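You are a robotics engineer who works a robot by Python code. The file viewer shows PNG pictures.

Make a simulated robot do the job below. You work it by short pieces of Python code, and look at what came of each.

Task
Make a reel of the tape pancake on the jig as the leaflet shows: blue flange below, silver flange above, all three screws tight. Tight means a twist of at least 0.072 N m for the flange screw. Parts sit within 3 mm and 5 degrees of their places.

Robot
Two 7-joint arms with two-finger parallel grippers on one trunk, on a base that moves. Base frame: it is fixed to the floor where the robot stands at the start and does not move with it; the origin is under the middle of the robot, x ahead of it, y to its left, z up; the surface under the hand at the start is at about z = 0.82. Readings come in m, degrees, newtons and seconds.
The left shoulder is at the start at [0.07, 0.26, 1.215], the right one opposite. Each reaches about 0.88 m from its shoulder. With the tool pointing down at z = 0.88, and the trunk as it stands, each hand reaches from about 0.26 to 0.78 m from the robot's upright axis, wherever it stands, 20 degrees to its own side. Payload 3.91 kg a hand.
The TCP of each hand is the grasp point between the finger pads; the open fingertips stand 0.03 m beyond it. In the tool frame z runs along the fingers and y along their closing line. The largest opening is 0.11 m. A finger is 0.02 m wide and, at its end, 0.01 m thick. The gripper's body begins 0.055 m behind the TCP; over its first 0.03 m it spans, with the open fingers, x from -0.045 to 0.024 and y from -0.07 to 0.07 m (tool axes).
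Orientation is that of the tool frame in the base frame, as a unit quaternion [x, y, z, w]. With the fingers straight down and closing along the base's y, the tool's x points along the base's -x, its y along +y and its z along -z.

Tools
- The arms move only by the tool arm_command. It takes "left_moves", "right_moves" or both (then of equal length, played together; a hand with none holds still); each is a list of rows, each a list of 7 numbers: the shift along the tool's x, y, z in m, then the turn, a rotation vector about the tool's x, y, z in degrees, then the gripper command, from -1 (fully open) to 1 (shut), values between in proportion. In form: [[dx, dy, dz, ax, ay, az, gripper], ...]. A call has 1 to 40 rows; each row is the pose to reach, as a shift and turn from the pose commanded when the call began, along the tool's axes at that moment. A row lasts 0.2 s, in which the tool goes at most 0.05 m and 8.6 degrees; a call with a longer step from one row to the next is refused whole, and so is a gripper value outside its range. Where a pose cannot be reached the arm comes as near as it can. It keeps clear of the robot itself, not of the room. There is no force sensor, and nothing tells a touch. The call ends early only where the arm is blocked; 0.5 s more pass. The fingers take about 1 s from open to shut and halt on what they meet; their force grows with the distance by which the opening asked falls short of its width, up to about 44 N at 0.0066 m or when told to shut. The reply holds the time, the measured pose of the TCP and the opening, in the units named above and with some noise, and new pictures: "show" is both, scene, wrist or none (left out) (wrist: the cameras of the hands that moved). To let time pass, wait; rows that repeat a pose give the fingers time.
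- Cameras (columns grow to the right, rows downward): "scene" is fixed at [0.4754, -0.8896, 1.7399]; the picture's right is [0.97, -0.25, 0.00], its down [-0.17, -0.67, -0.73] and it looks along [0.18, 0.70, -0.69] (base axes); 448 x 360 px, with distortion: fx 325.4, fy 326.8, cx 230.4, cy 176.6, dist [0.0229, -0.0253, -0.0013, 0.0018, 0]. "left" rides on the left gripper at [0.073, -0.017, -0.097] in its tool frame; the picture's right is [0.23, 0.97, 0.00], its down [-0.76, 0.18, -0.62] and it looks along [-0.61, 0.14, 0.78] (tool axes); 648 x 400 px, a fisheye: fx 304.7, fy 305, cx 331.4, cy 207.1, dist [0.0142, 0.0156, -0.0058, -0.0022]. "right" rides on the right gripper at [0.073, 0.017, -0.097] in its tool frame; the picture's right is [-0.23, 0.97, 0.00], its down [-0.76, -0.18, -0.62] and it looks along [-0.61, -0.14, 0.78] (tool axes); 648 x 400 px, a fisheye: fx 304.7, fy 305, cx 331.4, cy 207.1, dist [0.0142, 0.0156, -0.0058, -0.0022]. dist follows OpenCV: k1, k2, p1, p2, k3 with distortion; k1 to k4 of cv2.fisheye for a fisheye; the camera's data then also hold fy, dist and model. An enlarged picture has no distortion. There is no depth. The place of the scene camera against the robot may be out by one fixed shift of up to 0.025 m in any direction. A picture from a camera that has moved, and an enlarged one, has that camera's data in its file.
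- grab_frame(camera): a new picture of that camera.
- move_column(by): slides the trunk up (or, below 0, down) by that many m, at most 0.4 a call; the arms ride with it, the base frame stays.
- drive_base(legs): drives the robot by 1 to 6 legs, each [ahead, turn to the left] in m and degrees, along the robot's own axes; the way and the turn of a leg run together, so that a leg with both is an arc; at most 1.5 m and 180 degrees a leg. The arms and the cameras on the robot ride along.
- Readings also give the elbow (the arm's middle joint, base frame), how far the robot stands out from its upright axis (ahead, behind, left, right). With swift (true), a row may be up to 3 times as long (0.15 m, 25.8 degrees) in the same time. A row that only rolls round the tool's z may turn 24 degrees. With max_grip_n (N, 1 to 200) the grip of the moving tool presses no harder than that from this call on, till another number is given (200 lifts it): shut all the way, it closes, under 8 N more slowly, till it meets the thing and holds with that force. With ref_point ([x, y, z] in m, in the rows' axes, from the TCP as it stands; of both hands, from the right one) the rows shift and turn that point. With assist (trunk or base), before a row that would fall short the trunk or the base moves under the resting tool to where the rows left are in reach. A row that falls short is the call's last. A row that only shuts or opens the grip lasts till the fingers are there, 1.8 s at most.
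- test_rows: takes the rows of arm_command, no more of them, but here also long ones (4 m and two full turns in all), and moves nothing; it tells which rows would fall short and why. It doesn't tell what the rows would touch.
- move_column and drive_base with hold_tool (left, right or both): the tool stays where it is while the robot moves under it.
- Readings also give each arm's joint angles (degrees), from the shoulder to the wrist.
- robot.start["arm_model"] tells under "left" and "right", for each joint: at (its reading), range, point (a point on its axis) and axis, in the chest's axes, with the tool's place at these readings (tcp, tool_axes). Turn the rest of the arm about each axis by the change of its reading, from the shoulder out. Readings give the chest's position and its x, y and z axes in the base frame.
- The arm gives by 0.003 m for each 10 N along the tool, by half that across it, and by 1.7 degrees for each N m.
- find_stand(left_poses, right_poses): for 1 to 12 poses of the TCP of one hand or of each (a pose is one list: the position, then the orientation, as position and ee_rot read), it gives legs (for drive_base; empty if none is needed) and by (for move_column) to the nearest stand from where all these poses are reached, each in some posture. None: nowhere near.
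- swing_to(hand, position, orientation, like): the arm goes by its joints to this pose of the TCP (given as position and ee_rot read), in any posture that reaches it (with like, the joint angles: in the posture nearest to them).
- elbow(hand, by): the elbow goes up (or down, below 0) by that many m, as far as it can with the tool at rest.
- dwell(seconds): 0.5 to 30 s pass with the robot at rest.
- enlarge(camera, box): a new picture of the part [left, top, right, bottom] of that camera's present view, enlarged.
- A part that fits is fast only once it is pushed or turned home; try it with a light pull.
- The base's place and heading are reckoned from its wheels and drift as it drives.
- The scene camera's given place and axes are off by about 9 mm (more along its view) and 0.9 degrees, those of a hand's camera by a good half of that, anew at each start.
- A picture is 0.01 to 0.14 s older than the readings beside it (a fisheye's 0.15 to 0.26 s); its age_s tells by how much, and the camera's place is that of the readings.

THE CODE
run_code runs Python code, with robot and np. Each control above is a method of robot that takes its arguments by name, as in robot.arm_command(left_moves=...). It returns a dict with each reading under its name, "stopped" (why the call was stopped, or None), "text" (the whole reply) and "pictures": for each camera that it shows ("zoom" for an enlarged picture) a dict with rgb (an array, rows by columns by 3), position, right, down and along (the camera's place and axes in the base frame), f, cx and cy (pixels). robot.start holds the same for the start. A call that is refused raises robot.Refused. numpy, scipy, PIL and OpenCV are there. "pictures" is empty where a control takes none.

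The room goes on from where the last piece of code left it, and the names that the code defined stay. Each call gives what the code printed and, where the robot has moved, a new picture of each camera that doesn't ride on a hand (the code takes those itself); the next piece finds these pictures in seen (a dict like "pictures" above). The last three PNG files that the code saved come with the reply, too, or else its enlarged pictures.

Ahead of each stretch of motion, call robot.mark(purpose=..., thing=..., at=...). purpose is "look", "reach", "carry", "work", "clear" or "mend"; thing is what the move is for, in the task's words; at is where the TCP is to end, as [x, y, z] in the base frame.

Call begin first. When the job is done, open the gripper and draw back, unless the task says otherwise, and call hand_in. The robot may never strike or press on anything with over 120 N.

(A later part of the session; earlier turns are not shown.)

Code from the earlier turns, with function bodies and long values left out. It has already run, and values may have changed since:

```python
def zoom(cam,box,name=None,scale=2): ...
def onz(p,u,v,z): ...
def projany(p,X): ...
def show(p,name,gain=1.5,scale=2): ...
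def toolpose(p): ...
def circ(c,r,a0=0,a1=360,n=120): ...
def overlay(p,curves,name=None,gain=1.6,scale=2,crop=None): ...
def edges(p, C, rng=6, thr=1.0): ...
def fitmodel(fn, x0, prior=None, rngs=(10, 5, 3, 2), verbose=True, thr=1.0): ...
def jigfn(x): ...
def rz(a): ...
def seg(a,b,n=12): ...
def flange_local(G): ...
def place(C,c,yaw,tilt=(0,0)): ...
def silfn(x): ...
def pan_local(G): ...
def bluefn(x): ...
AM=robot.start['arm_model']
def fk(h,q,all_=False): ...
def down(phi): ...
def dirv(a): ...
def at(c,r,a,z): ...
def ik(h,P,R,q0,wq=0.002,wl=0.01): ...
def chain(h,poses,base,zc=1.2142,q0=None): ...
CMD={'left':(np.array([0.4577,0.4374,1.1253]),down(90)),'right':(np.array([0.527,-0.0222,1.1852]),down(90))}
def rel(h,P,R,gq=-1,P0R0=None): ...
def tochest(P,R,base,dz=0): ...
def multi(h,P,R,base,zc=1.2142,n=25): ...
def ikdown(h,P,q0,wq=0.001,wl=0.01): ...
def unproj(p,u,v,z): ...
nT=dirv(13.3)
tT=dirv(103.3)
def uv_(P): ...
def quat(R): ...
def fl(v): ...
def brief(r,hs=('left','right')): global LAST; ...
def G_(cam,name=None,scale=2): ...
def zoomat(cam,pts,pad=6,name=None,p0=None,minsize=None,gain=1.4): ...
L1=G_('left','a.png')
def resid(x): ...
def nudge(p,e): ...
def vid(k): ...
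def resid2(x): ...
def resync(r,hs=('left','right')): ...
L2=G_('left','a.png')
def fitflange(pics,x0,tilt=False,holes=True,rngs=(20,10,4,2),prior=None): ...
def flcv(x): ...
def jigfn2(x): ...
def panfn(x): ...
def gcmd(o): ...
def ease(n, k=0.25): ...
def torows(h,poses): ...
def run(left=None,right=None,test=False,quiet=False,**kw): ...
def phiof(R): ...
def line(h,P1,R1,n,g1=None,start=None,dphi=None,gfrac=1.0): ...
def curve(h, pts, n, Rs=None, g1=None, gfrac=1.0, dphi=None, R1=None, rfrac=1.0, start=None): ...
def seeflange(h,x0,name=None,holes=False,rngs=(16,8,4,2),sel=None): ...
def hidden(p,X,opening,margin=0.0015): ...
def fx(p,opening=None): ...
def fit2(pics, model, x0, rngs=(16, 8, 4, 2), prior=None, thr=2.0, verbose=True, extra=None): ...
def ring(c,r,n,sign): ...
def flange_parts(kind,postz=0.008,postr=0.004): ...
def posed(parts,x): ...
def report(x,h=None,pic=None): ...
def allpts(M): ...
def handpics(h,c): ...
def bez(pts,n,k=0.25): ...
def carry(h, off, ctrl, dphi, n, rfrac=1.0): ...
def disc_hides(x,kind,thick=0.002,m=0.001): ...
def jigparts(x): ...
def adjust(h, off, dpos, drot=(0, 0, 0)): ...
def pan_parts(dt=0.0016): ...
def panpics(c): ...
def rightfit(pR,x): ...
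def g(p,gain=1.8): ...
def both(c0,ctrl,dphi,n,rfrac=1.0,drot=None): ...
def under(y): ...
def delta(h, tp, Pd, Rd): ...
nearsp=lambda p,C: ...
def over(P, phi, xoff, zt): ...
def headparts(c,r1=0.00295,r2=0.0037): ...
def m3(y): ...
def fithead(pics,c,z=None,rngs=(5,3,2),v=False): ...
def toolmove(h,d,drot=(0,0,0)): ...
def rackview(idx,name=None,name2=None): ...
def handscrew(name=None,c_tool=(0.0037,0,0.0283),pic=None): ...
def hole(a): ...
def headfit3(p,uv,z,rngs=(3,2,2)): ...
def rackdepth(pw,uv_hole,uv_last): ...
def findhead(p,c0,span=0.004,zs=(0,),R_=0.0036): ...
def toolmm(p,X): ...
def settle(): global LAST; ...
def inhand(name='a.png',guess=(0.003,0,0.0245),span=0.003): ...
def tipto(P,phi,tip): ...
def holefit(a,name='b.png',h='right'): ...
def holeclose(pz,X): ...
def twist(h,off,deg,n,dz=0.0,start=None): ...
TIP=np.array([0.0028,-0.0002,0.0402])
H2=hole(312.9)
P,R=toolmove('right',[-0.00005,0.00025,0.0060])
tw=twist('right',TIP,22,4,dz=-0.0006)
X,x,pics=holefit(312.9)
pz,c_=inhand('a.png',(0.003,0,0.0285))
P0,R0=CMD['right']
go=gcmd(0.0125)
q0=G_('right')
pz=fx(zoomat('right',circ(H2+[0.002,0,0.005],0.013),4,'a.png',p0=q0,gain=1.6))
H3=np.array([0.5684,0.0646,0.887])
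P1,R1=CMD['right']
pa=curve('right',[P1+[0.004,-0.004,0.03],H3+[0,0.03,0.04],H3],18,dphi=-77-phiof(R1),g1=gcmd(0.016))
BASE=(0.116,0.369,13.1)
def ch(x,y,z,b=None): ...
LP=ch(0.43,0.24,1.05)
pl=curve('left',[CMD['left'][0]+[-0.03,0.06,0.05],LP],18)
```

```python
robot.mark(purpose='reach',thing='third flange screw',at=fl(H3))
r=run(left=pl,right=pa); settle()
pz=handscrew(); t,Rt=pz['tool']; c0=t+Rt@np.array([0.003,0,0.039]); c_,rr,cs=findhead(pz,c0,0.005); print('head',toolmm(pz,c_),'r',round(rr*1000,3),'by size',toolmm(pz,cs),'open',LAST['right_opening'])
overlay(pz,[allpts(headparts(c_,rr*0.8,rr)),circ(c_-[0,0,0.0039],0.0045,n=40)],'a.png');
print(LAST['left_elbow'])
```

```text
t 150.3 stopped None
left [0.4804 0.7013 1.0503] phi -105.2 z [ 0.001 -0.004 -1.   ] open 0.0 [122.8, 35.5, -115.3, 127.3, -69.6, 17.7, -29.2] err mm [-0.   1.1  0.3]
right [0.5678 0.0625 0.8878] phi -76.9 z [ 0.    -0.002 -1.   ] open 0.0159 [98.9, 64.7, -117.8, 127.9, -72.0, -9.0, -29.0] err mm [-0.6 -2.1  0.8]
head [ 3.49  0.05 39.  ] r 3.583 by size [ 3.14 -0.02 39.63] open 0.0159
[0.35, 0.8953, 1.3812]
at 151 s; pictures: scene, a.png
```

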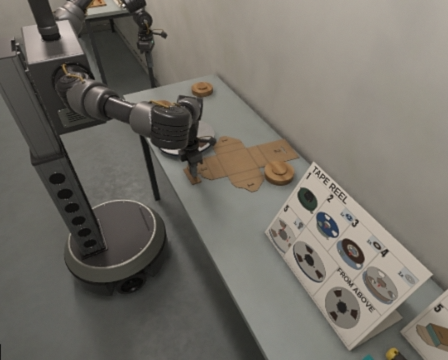

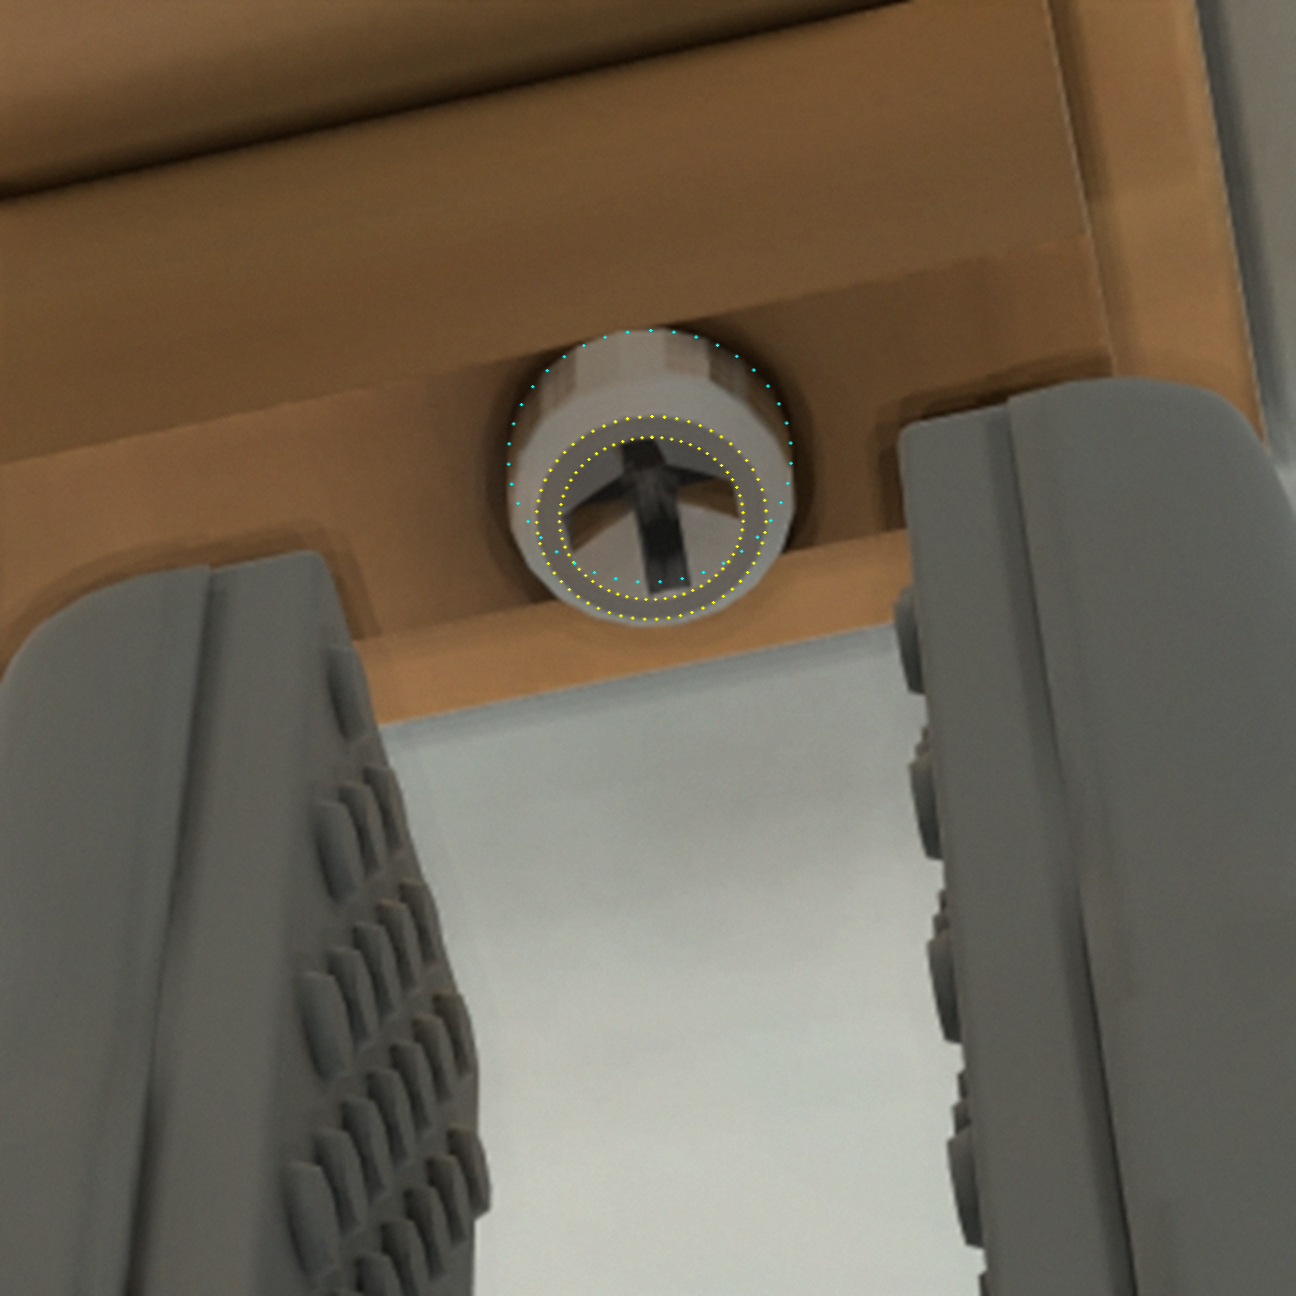

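```python
P,R=toolmove('right',[0.0001,0.0001,0.011])
robot.mark(purpose='reach',thing='third flange screw',at=fl(P))
pa=line('right',P,R,4)
r=run(right=pa+[(P,R,1.0)],max_grip_n=7)
pz,c_=inhand('a.png',(0.003,0,0.0285))
```

```text
t 153.1 stopped None
right [0.5682 0.0639 0.8757] phi -77.0 z [ 0.    -0.004 -1.   ] open 0.008 [97.0, 64.1, -118.0, 126.7, -70.7, -10.3, -29.8] err mm [-0.3 -0.6 -0.3]
head [ 1.95 -0.23 28.5 ] r 3.599 by size [ 1.93 -0.24 28.54] open 0.008
at 153 s; pictures: scene, a.png
```

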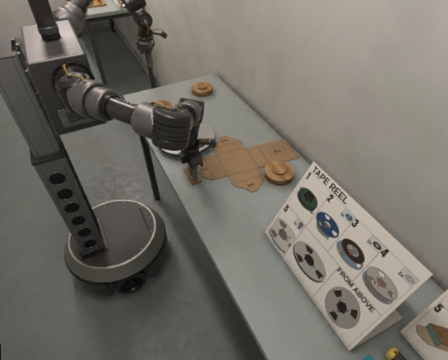

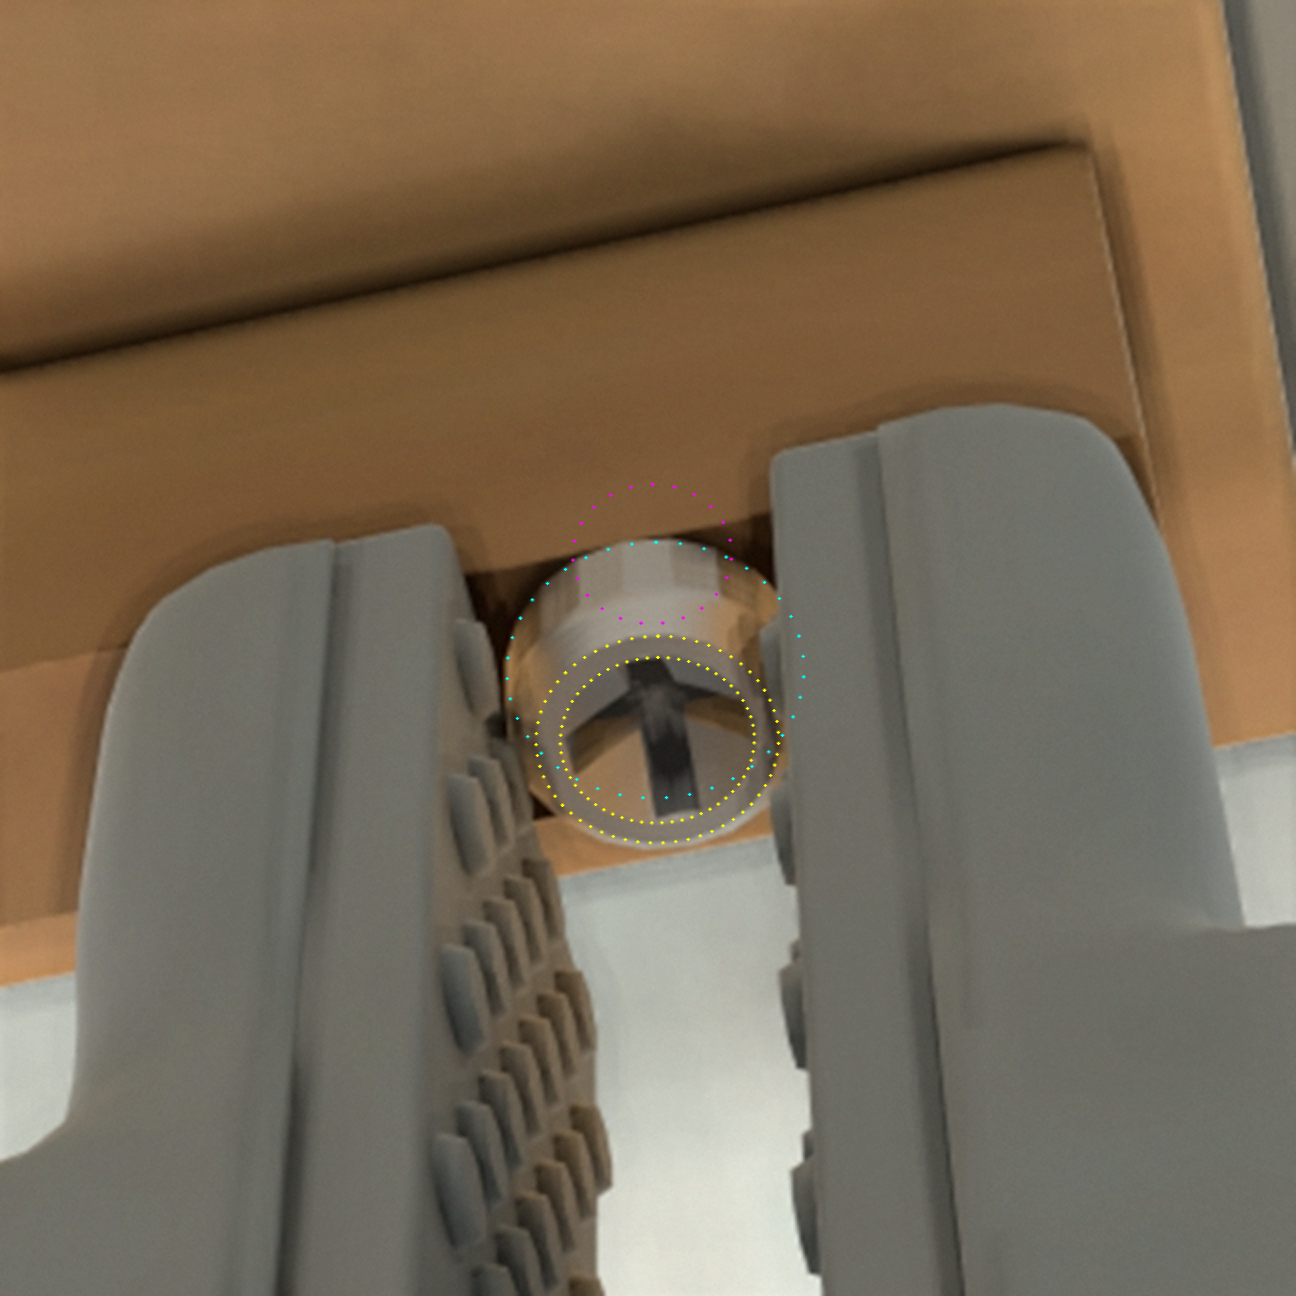

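```python
P,R=toolmove('right',[0,0,-0.0135])
robot.mark(purpose='carry',thing='third flange screw',at=fl(P))
r=run(right=line('right',P,R,9))
pz,c_=inhand('a.png',(0.002,0,0.0285))
TIP=np.array([0.0019,-0.0002,0.0402])
H1=hole(72.9); tip0=CMD['right'][0]+CMD['right'][1]@TIP
pa=carry('right',TIP,[tip0+[0,0,0.05],tip0+[0.0,0.12,0.05],H1+[0.005,0.0,0.075],H1+[0.0005,0.001,0.011]],-197.1+9+77,24)
print(np.round([p+R@TIP for p,R,g_ in pa],3).tolist())
run(right=pa,test=True)
chain('right',[(str(i),pa[i][0],pa[i][1]) for i in (5,10,15,23)],BASE,q0=LAST['right_joint angles']);
```

```text
t 155.2 stopped None
right [0.5679 0.0635 0.8905] phi -77.0 z [ 0.  0. -1.] open 0.008 [98.9, 64.7, -117.2, 128.0, -72.5, -8.6, -28.8] err mm [-0.6 -1.   1. ]
head [ 1.95 -0.24 28.5 ] r 3.605 by size [ 2.05 -0.22 28.34] open 0.008
[[0.57, 0.065, 0.851], [0.57, 0.066, 0.856], [0.57, 0.069, 0.863], [0.57, 0.077, 0.871], [0.571, 0.089, 0.878], [0.571, 0.105, 0.885], [0.572, 0.124, 0.89], [0.573, 0.142, 0.894], [0.574, 0.161, 0.897], [0.575, 0.18, 0.899], [0.576, 0.199, 0.902], [0.578, 0.218, 0.903], [0.579, 0.237, 0.904], [0.58, 0.256, 0.905], [0.582, 0.275, 0.905], [0.583, 0.293, 0.905], [0.585, 0.312, 0.903], [0.586, 0.331, 0.9], [0.587, 0.348, 0.895], [0.588, 0.361, 0.889], [0.588, 0.368, 0.881], [0.588, 0.372, 0.874], [0.588, 0.372, 0.869], [0.587, 0.372, 0.868]]
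every row is in reach
right 5          [ 109.   56. -123.  132.  -70.   -4.    1.] err 0.0000 elbow [ 0.53 -0.11  1.27]
right 10         [ 109.   40. -120.  131.  -67.   -0.   47.] err 0.0000 elbow [ 0.58 -0.02  1.3 ]
right 15         [ 108.   24. -117.  122.  -65.    3.   85.] err 0.0000 elbow [0.61 0.08 1.31]
right 23         [ 101.   12. -116.  110.  -64.    3.  117.] err 0.0000 elbow [0.62 0.16 1.27]
at 155 s; pictures: scene, a.png
```

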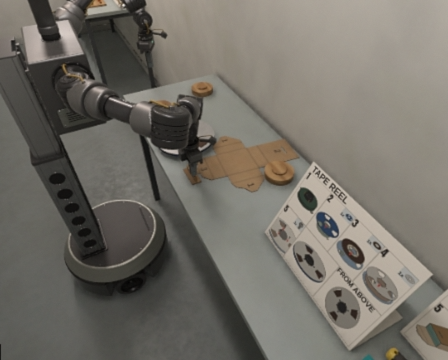

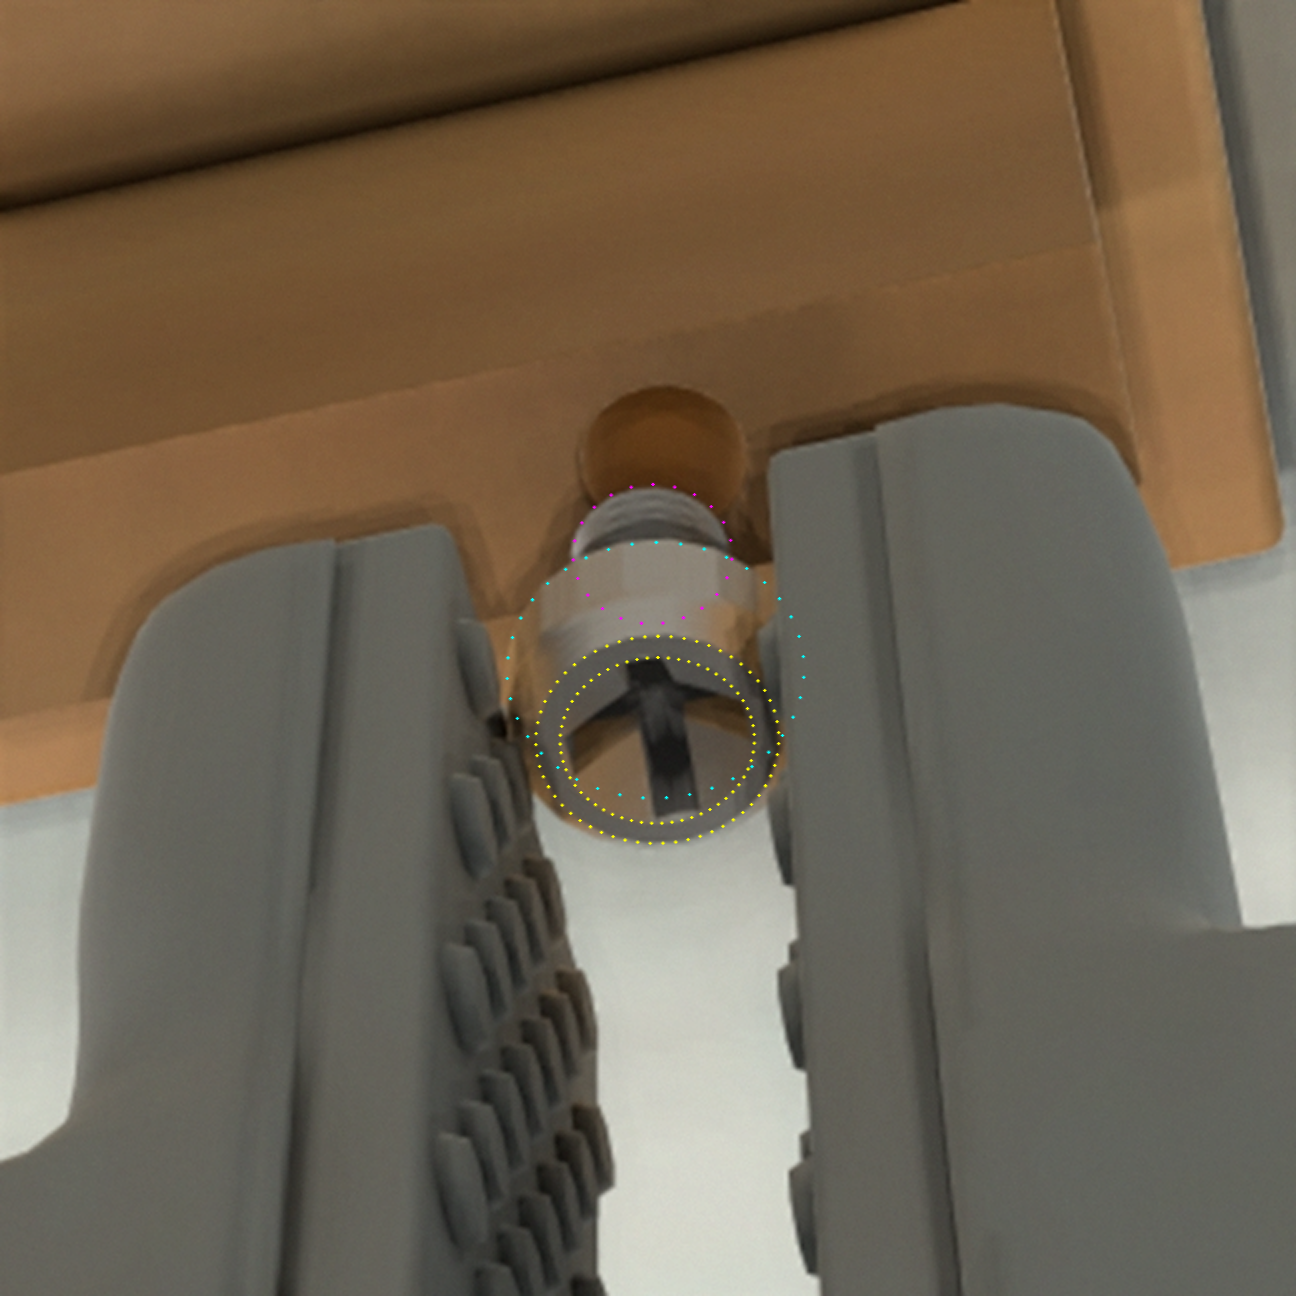

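```python
robot.mark(purpose='carry',thing='third flange screw',at=fl(pa[-1][0]))
r=run(right=pa); settle()
X,x,pics=holefit(72.9)
pz,c_=inhand('a.png',(0.002,0,0.0285))
Xc,rr=holeclose(pz,X); print('hole in tool',toolmm(pz,X),'close',toolmm(pz,Xc),rr)
overlay(pz,[allpts(headparts(c_)),circ(Xc,rr,n=50),circ(X,0.0031,n=30)],'a.png');
show(pics[2],'b.png')
```

```text
t 160.6 stopped None
right [0.5876 0.3756 0.9077] phi 172.1 z [ 0.  0. -1.] open 0.008 [97.8, 14.1, -109.9, 109.5, -70.6, 1.2, 115.3] err mm [ 0.1  1.3 -0. ]
  n 267 med 0.28 inl 0.75
world [0.574  0.3266 0.8555] yaw 72.33 tilt [-0.06 -0.4 ]
head [ 1.89 -0.19 28.5 ] r 3.706 by size [ 4.03  0.25 25.01] open 0.008
  n 74 med 0.2 inl 0.99
hole in tool [ 1.86 -1.69 53.02] close [ 1.79 -1.64 53.02] 0.003111857917190831
at 161 s; pictures: scene, a.png, b.png
```

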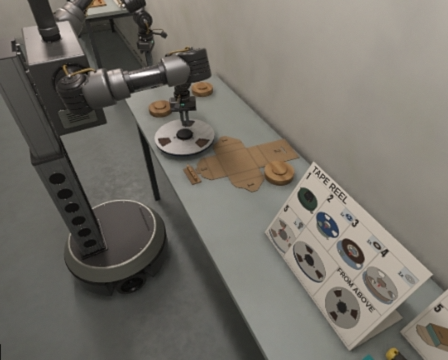

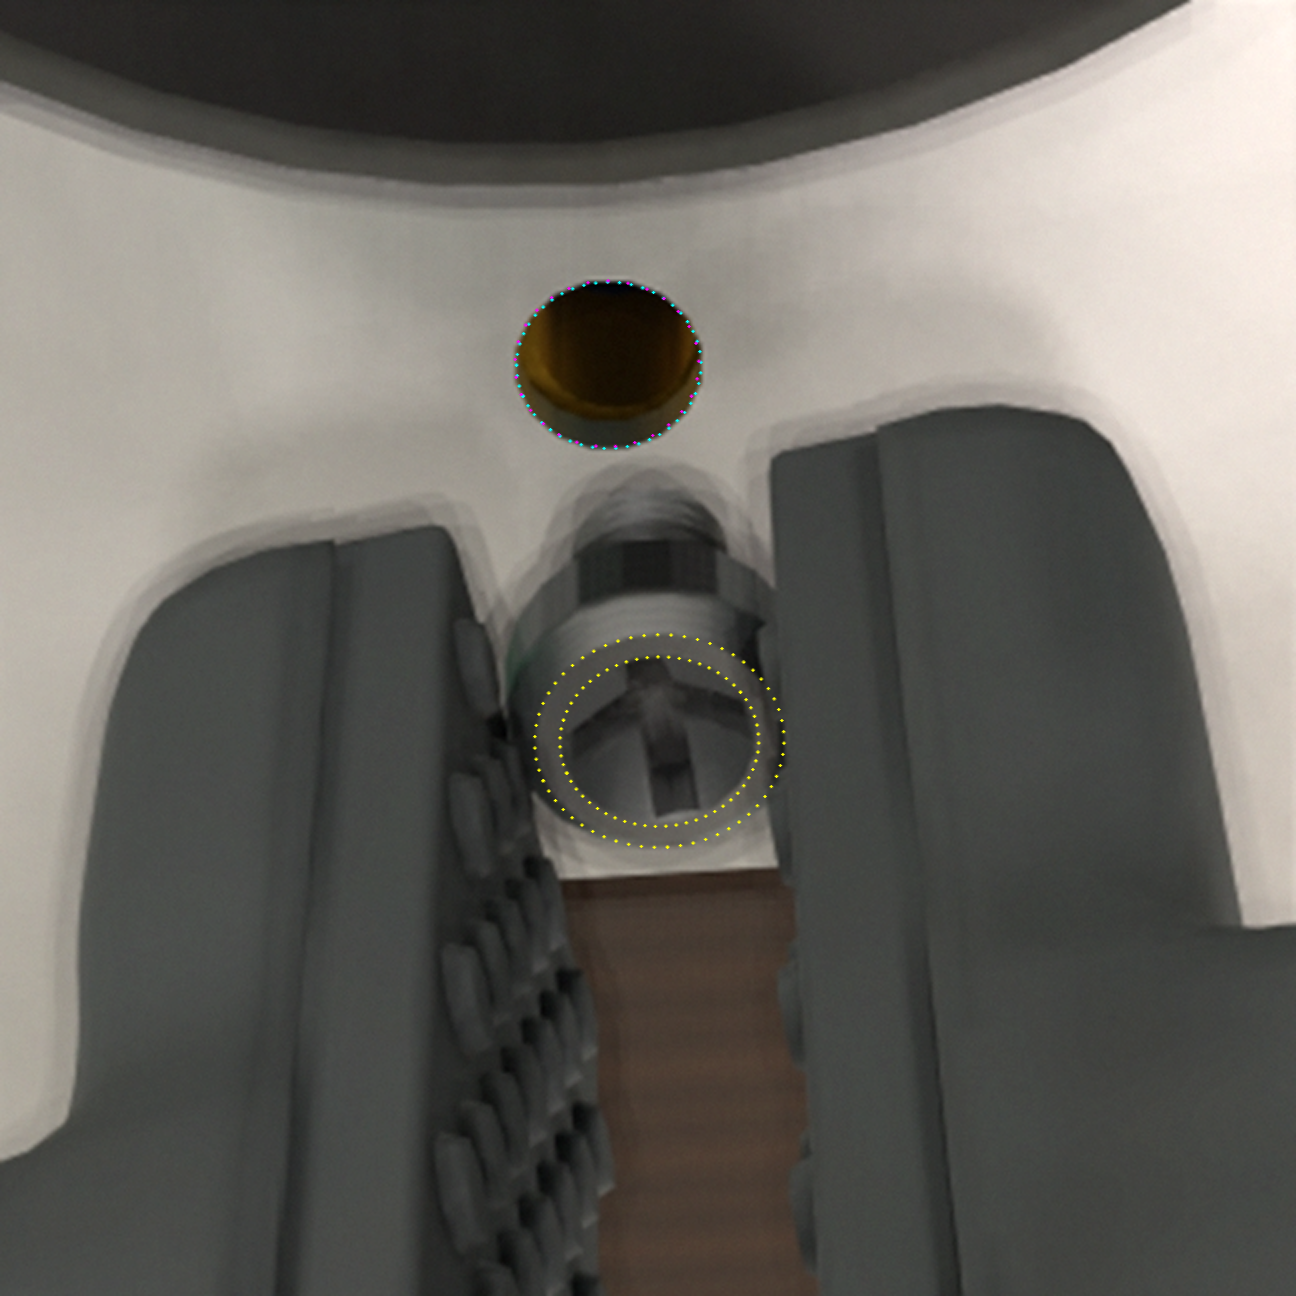

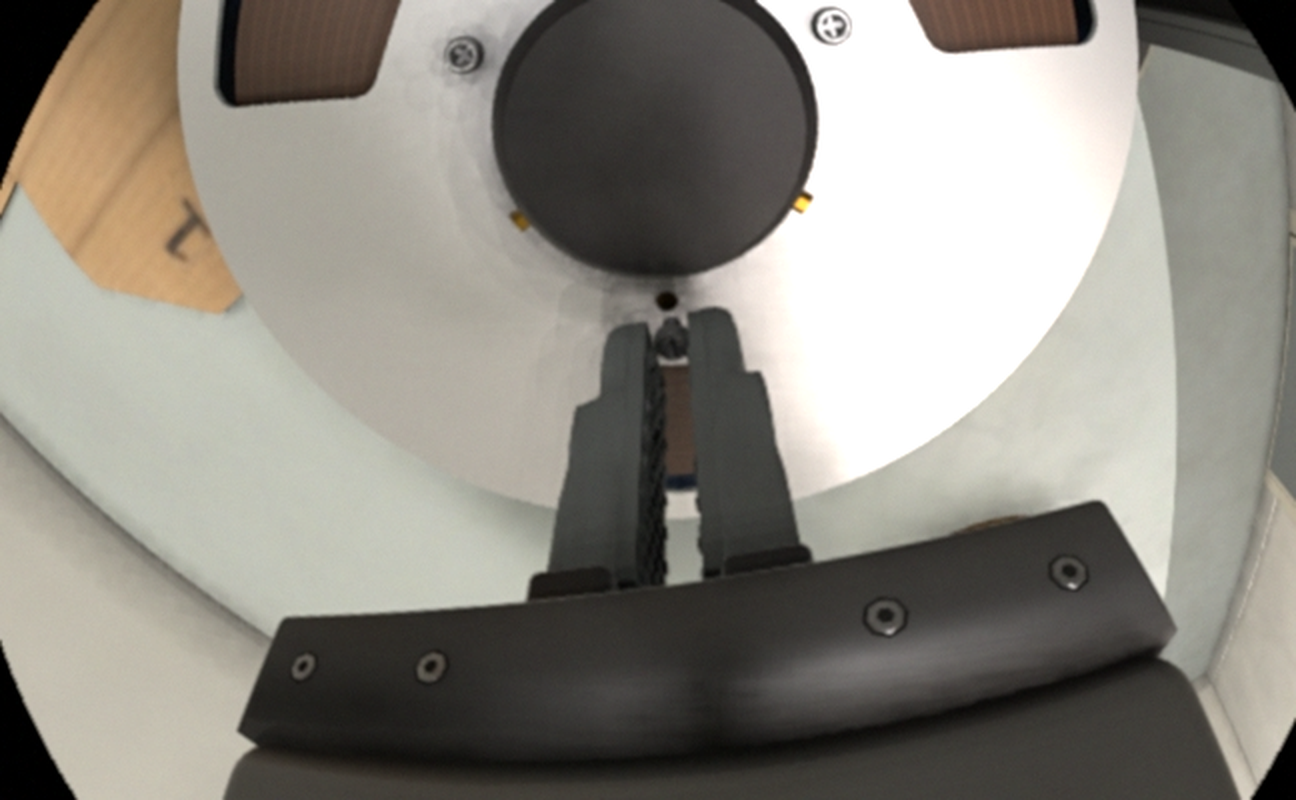

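```python
P,R=toolmove('right',[-0.0001,-0.00125,0.0108])
robot.mark(purpose='carry',thing='third flange screw',at=fl(P))
r=run(right=line('right',P,R,4)); settle()
X,x,pics=holefit(72.9)
pz,c_=inhand('a.png',(0.002,0,0.0285))
print('hole in tool',toolmm(pz,X))
overlay(pz,[allpts(headparts(c_)),circ(X,0.0031,n=50)],'a.png');
```

```text
t 162.1 stopped None
right [0.5885 0.3729 0.8971] phi 172.0 z [-0.002 -0.001 -1.   ] open 0.008 [96.5, 14.0, -110.6, 108.4, -70.1, 0.2, 114.4] err mm [-0.3 -1.3  0.2]
  n 255 med 0.25 inl 0.75
world [0.5755 0.3272 0.8557] yaw 72.47 tilt [-0.13 -0.15]
head [ 1.89 -0.19 28.5 ] r 3.696 by size [ 3.83  0.2  25.33] open 0.008
hole in tool [ 1.91 -0.11 42.14]
at 163 s; pictures: scene, a.png
```

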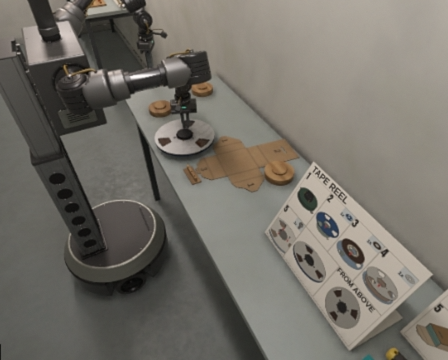

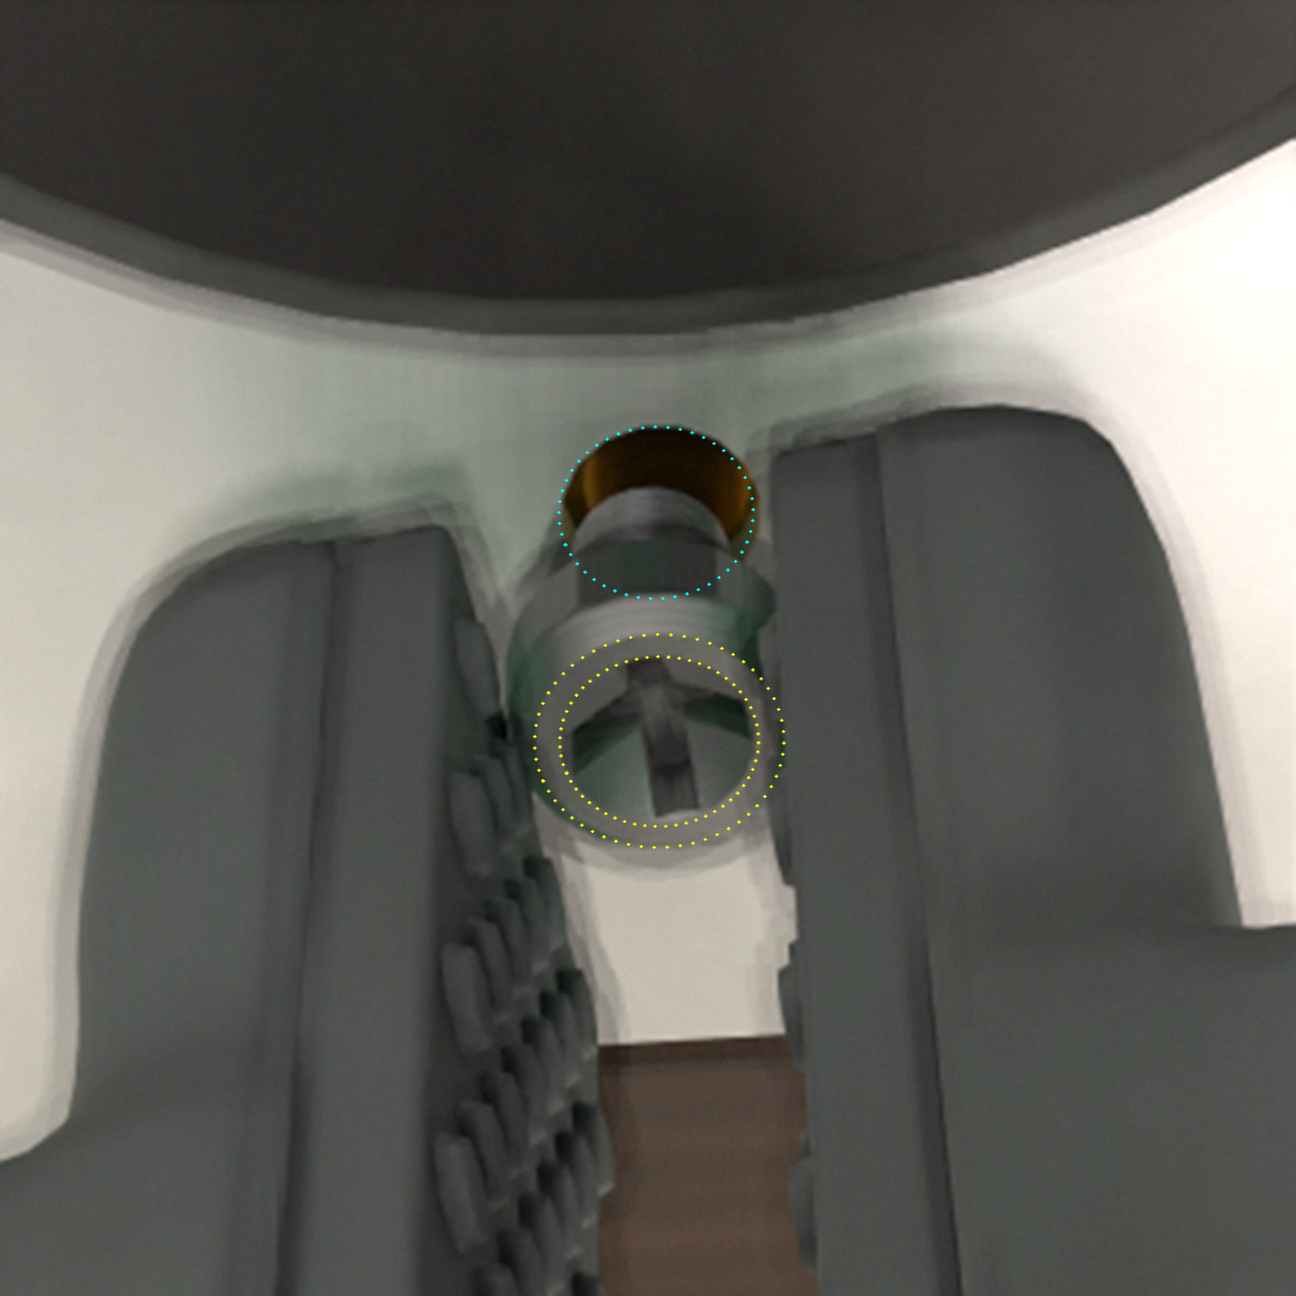

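```python
P,R=toolmove('right',[0.0,0.0004,0.0057])
robot.mark(purpose='carry',thing='third flange screw',at=fl(P))
r=run(right=line('right',P,R,5))
tw=twist('right',TIP,20,4,dz=-0.0006)
robot.mark(purpose='work',thing='third flange screw',at=fl(tw[-1][0]))
r=run(right=tw); settle()
X,x,pics=holefit(72.9)
pz,c_=inhand('a.png',(0.002,0,0.0285))
print('hole in tool',toolmm(pz,X))
overlay(pz,[allpts(headparts(c_)),circ(X,0.0031,n=50)],'a.png');
```

```text
t 163.8 stopped None
right [0.5873 0.3746 0.8926] phi 172.3 z [ 0.001 -0.002 -1.   ] open 0.008 [96.0, 13.8, -110.8, 108.1, -69.9, -0.3, 114.2] err mm [-1.1  0.3  1.4]
t 165.0 stopped None
right [0.5879 0.3733 0.8913] phi 152.2 z [-0.002  0.003 -1.   ] open 0.008 [94.4, 14.5, -108.7, 107.9, -71.9, -1.2, 133.6] err mm [-1.1 -0.8  0.7]
  n 342 med 0.24 inl 0.82
world [0.5744 0.3248 0.8554] yaw 73.09 tilt [-0.03 -0.03]
head [ 2.   -0.22 28.5 ] r 3.609 by size [ 2.2  -0.18 28.18] open 0.008
hole in tool [ 2.24 -0.47 35.86]
at 165 s; pictures: scene, a.png
```

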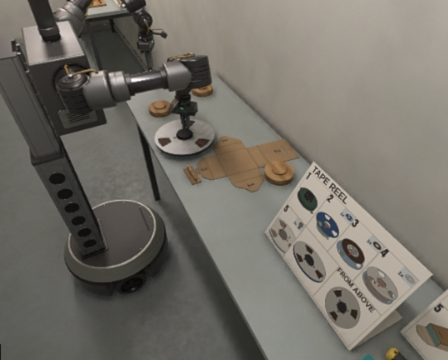

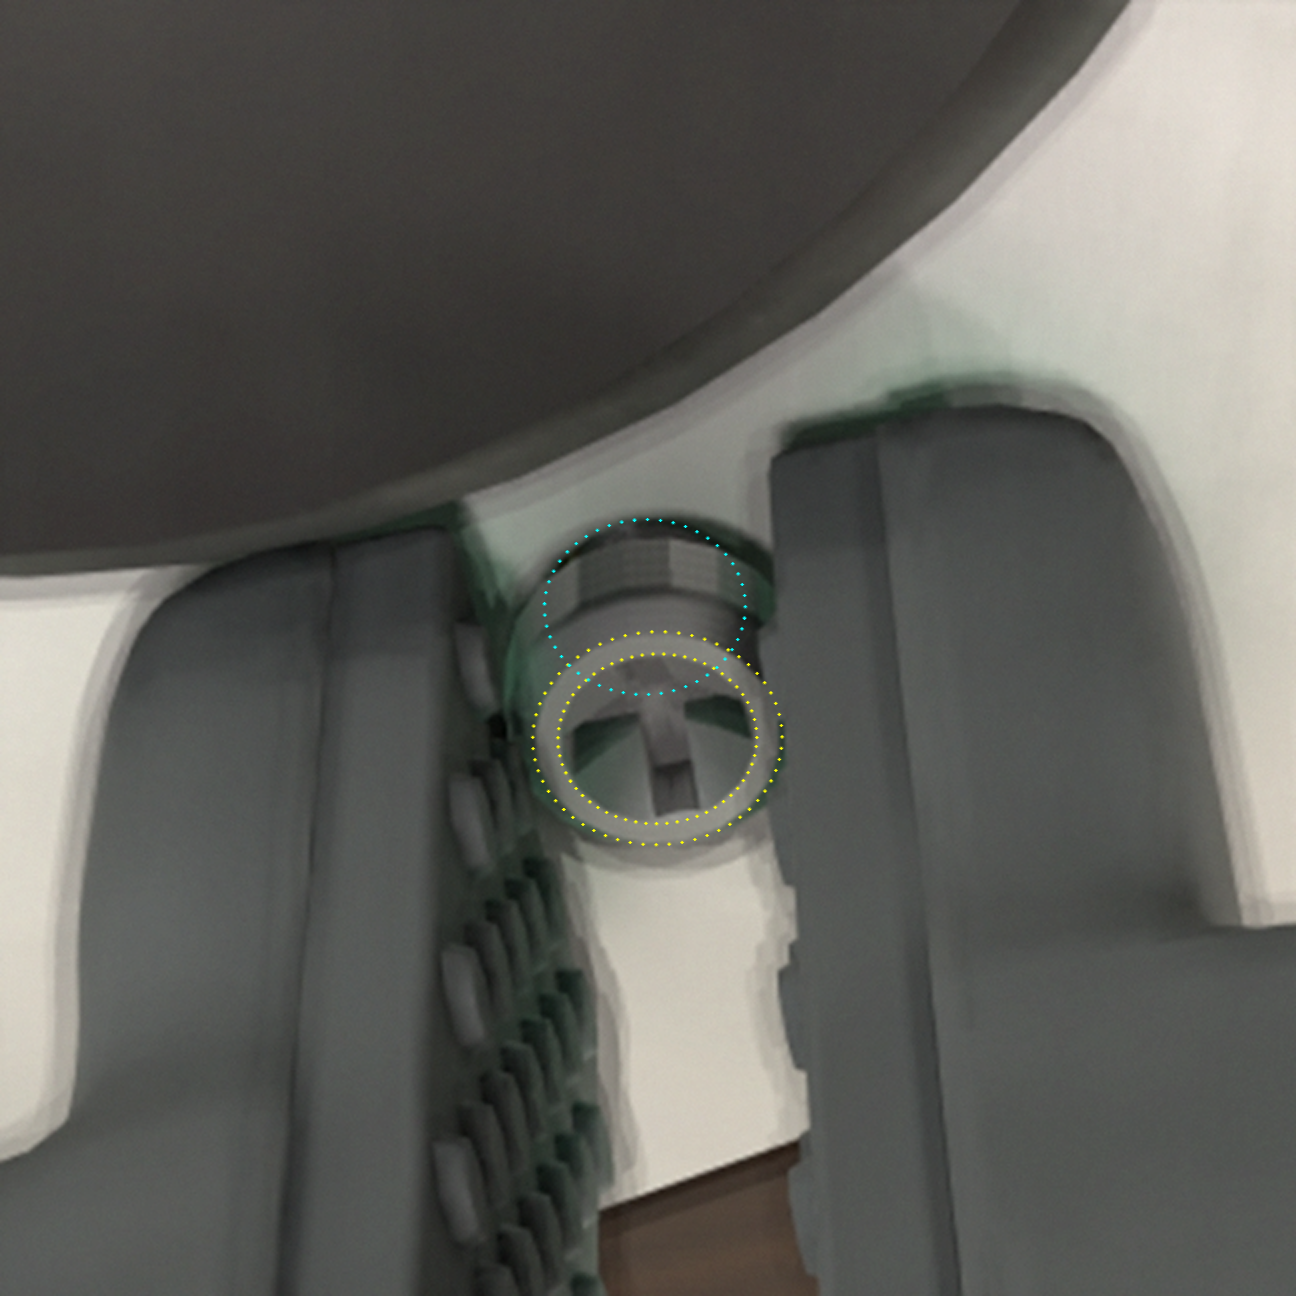

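```python
p=zoom('scene',[255,150,435,355]); show(p,'a.png',1.2,1)
p=zoom('scene',[350,280,448,360]); show(p,'b.png',1.4,1)
p=zoom('scene',[330,195,420,290]); show(p,'c.png',1.2,1)
print(np.asarray(p['rgb']).shape)
import glob, os
print(sorted(glob.glob('*.png'),key=os.path.getmtime))
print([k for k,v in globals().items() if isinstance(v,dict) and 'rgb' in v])
```

```text
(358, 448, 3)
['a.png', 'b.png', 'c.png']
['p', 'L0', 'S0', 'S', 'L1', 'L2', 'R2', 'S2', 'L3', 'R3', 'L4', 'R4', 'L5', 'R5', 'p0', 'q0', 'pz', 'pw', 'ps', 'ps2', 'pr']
at 165 s; pictures: a.png, b.png, c.png
```

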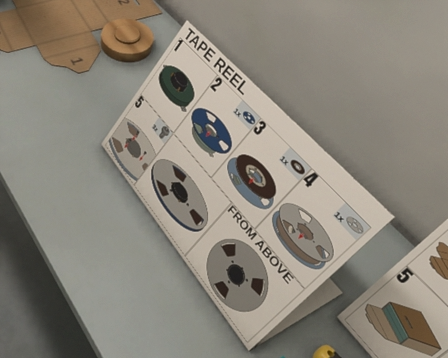

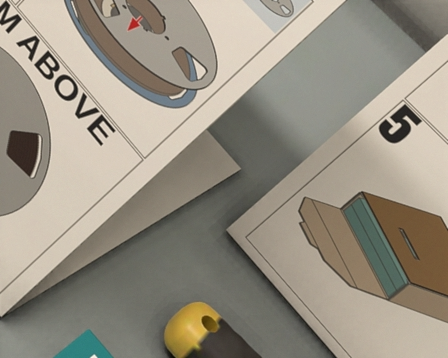

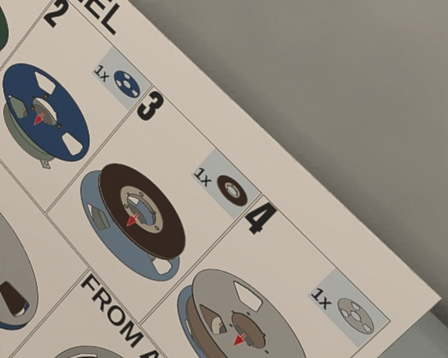

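```python
def uv2w(u,v,z=0): return u*nT+v*tT+np.array([0,0,z])
def w2uv(P): P=np.asarray(P); return np.array([P@nT,P@tT,P[2]]).round(4)
for k in ['L0','S0','L1','L2','R2','L3','R3','L4','R4','L5','R5','pw','pr']:
    p=globals()[k]; X=uv2w(0.78,-1.0,0.835); d=(X-p['position']); print(k,p.get('cam'),np.round(p['position'],2),projany(p,X).round(),(d@p['along']/np.linalg.norm(d)).round(2),np.asarray(p['rgb']).shape)
print(LAST['text'])
for h in ('left','right'): print(AM[h]['range'])
show(G_('left'),'a.png'); show(G_('right'),'b.png')
```

```text
L0 left [0.38 0.42 1.22] [-47. 208.] 0.35 (400, 648, 3)
S0 scene [ 0.48 -0.89  1.74] [428. 387.] 0.75 (360, 448, 3)
L1 left [0.57 0.27 1.13] [243. 397.] 0.78 (400, 648, 3)
L2 left [0.61 0.76 1.13] [121. 385.] 0.63 (400, 648, 3)
R2 right [0.56 0.47 1.28] [-17. 223.] 0.44 (400, 648, 3)
L3 left [0.6  0.75 0.96] [112. 417.] 0.56 (400, 648, 3)
R3 right [0.7  0.08 1.17] [ 383. -150.] -0.31 (400, 648, 3)
L4 left [0.68 0.41 1.  ] [766.  59.] -0.1 (400, 648, 3)
R4 right [0.7  0.08 1.17] [ 383. -150.] -0.32 (400, 648, 3)
L5 left [0.46 0.78 0.97] [666. 352.] 0.39 (400, 648, 3)
R5 right [0.6  0.45 0.97] [319. 280.] -0.54 (400, 648, 3)
pw right [0.64 0.1  0.98] [-8172.  3977.] -0.11 (648, 648, 3)
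pr right [0.6  0.32 1.  ] [-23073.   8779.] -0.09 (648, 648, 3)
t: 165.5
left_position: [0.4806, 0.7015, 1.0508]
left_ee_rot: [0.991, -0.132, 0.001, 0.002]
left_opening: 0.0
left_joint angles: [123.4, 35.5, -115.1, 127.2, -69.8, 18.4, -29.3]
left_elbow: [0.3512, 0.8927, 1.3781]
right_position: [0.5879, 0.3733, 0.8913]
right_ee_rot: [-0.516, 0.856, 0.002, 0.0]
right_opening: 0.008
right_joint angles: [94.4, 14.5, -108.7, 107.8, -71.9, -1.2, 133.5]
right_elbow: [0.6206, 0.1526, 1.2296]
trunk travel left (down, up): [-0.725, 0.215]
robot x, y, heading: [0.1158, 0.3679, 13.1]
stands out: [0.529, 0.284, 0.533, 0.391]
chest position: [0.1153, 0.3692, 1.2114]
chest axes: [[0.9736, 0.2284, -0.0003], [-0.2284, 0.9736, 0.0], [0.0003, 0.0001, 1.0]]
[[-66.0, 170.0], [-23.0, 147.0], [-147.0, 147.0], [2.0, 144.0], [-84.0, 84.0], [-115.0, 115.0], [-172.0, 172.0]]
[[-66.0, 170.0], [-23.0, 147.0], [-147.0, 147.0], [2.0, 144.0], [-84.0, 84.0], [-115.0, 115.0], [-172.0, 172.0]]
at 165 s; pictures: a.png, b.png
```

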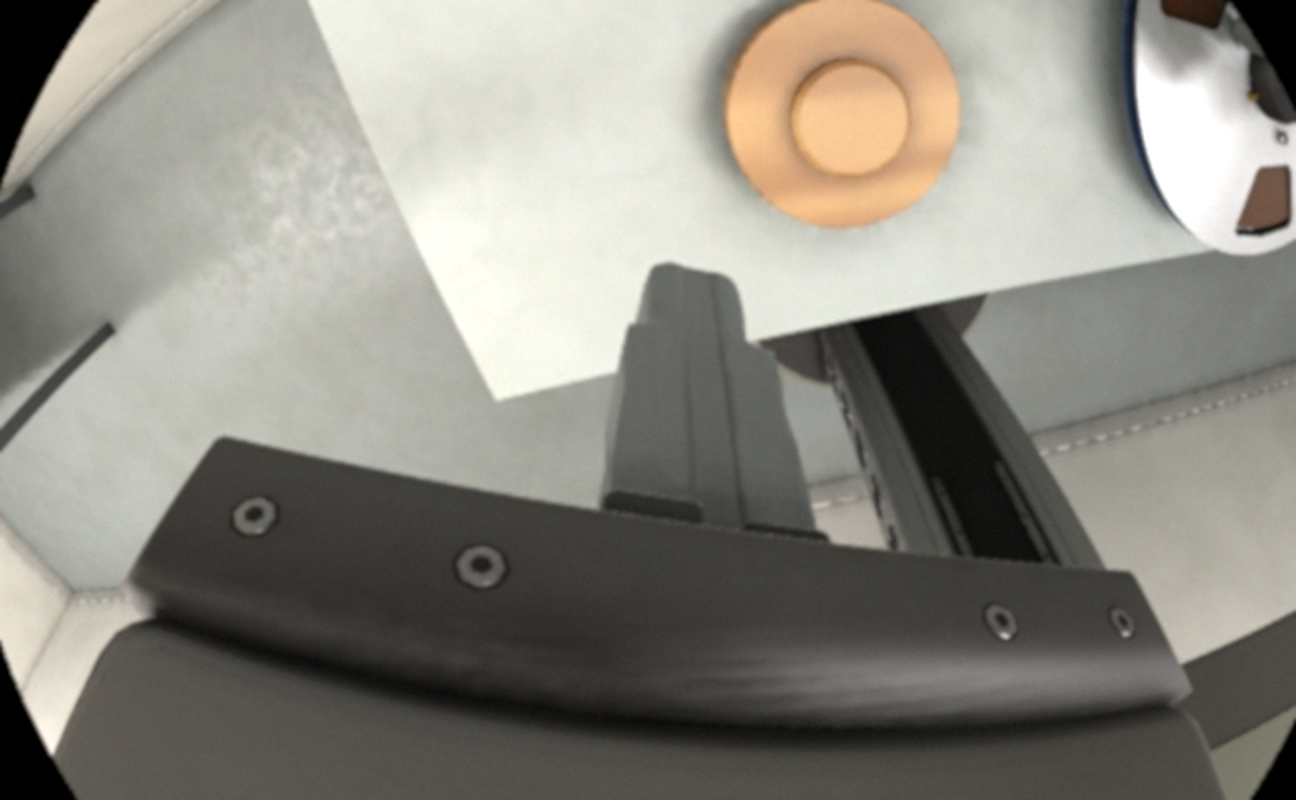

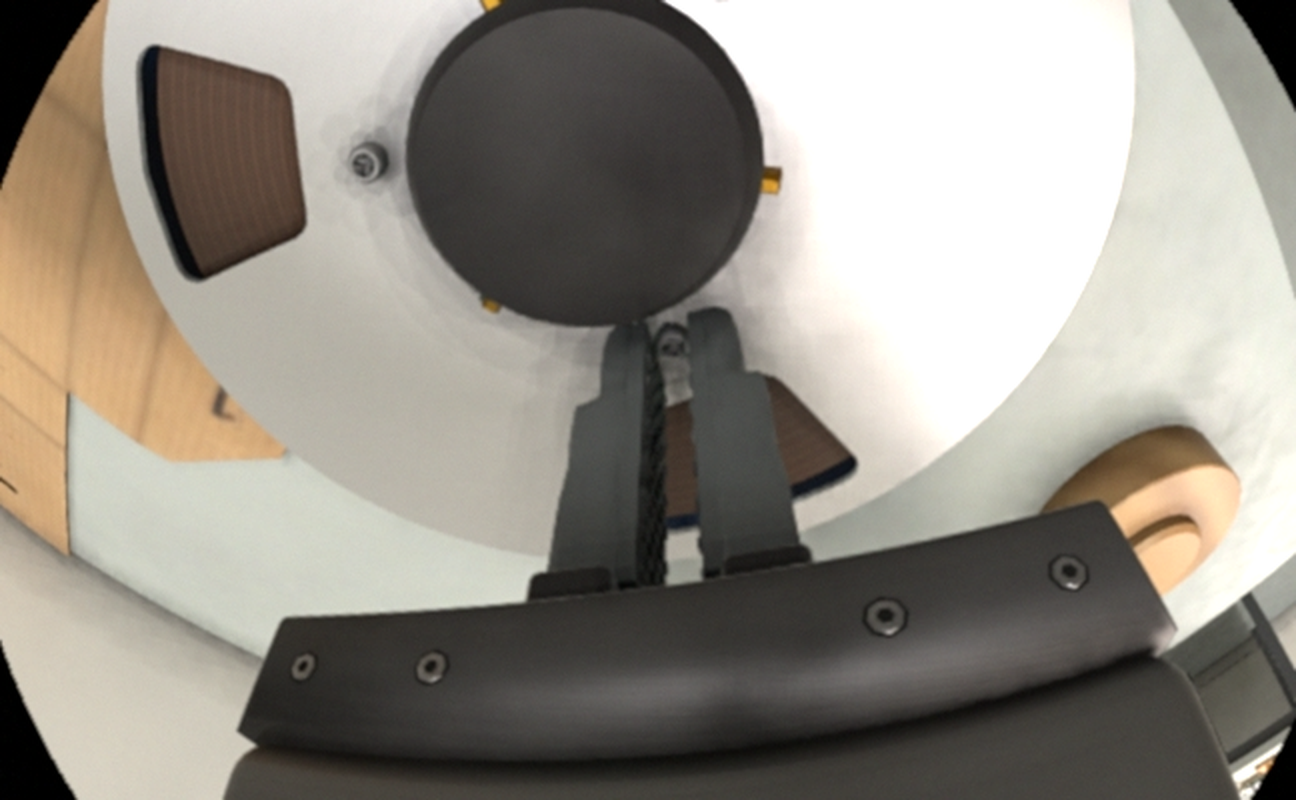

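```python
ps=fx(G_('scene','a.png',3))
pa_=fx(zoom('scene',[255,150,435,355])|{'cam':'scene'}); pb_=fx(zoom('scene',[350,280,448,360])|{'cam':'scene'})
fl_=onz(pa_,101,146,0.82); fr_=onz(pa_,250,351,0.82); br_=onz(pa_,342,292,0.82)
print('front left',w2uv(fl_),'front right',w2uv(fr_),'back right',w2uv(br_))
mid=(fr_+br_)/2
for z in np.arange(0.95,1.15,0.02): print(round(z,2),w2uv(onz(pa_,394,218,z)),w2uv(onz(pa_,186,20,z)))
print('mid',w2uv(mid))
print('leaflet2 corner',w2uv(onz(pb_,227,231,0.82)),w2uv(onz(pb_,338,357,0.82)))
print('butt',w2uv(onz(pb_,180,310,0.835)),w2uv(onz(pb_,222,357,0.835)),'teal',w2uv(onz(pb_,88,330,0.84)))
show(L1,'b.png',1.4,2); show(L2,'c.png',1.4,2)
```

```text
front left [ 0.6781 -0.4266  0.82  ] front right [ 0.6749 -0.8465  0.82  ] back right [ 0.8654 -0.8481  0.82  ]
0.95 [ 0.9379 -0.8234  0.95  ] [ 0.9467 -0.3133  0.95  ]
0.97 [ 0.9207 -0.8272  0.97  ] [ 0.9292 -0.3302  0.97  ]
0.99 [ 0.9034 -0.8311  0.99  ] [ 0.9117 -0.347   0.99  ]
1.01 [ 0.8861 -0.8349  1.01  ] [ 0.8942 -0.3639  1.01  ]
1.03 [ 0.8688 -0.8387  1.03  ] [ 0.8767 -0.3807  1.03  ]
1.05 [ 0.8515 -0.8425  1.05  ] [ 0.8592 -0.3976  1.05  ]
1.07 [ 0.8342 -0.8463  1.07  ] [ 0.8416 -0.4144  1.07  ]
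1.09 [ 0.8169 -0.8501  1.09  ] [ 0.8241 -0.4313  1.09  ]
1.11 [ 0.7996 -0.854   1.11  ] [ 0.8066 -0.4482  1.11  ]
1.13 [ 0.7823 -0.8578  1.13  ] [ 0.7891 -0.465   1.13  ]
mid [ 0.7702 -0.8473  0.82  ]
leaflet2 corner [ 0.8274 -0.8723  0.82  ] [ 0.8279 -0.9512  0.82  ]
butt [ 0.7594 -0.8926  0.835 ] [ 0.7611 -0.9213  0.835 ] teal [ 0.7026 -0.8765  0.84  ]
at 165 s; pictures: a.png, b.png, c.png
```

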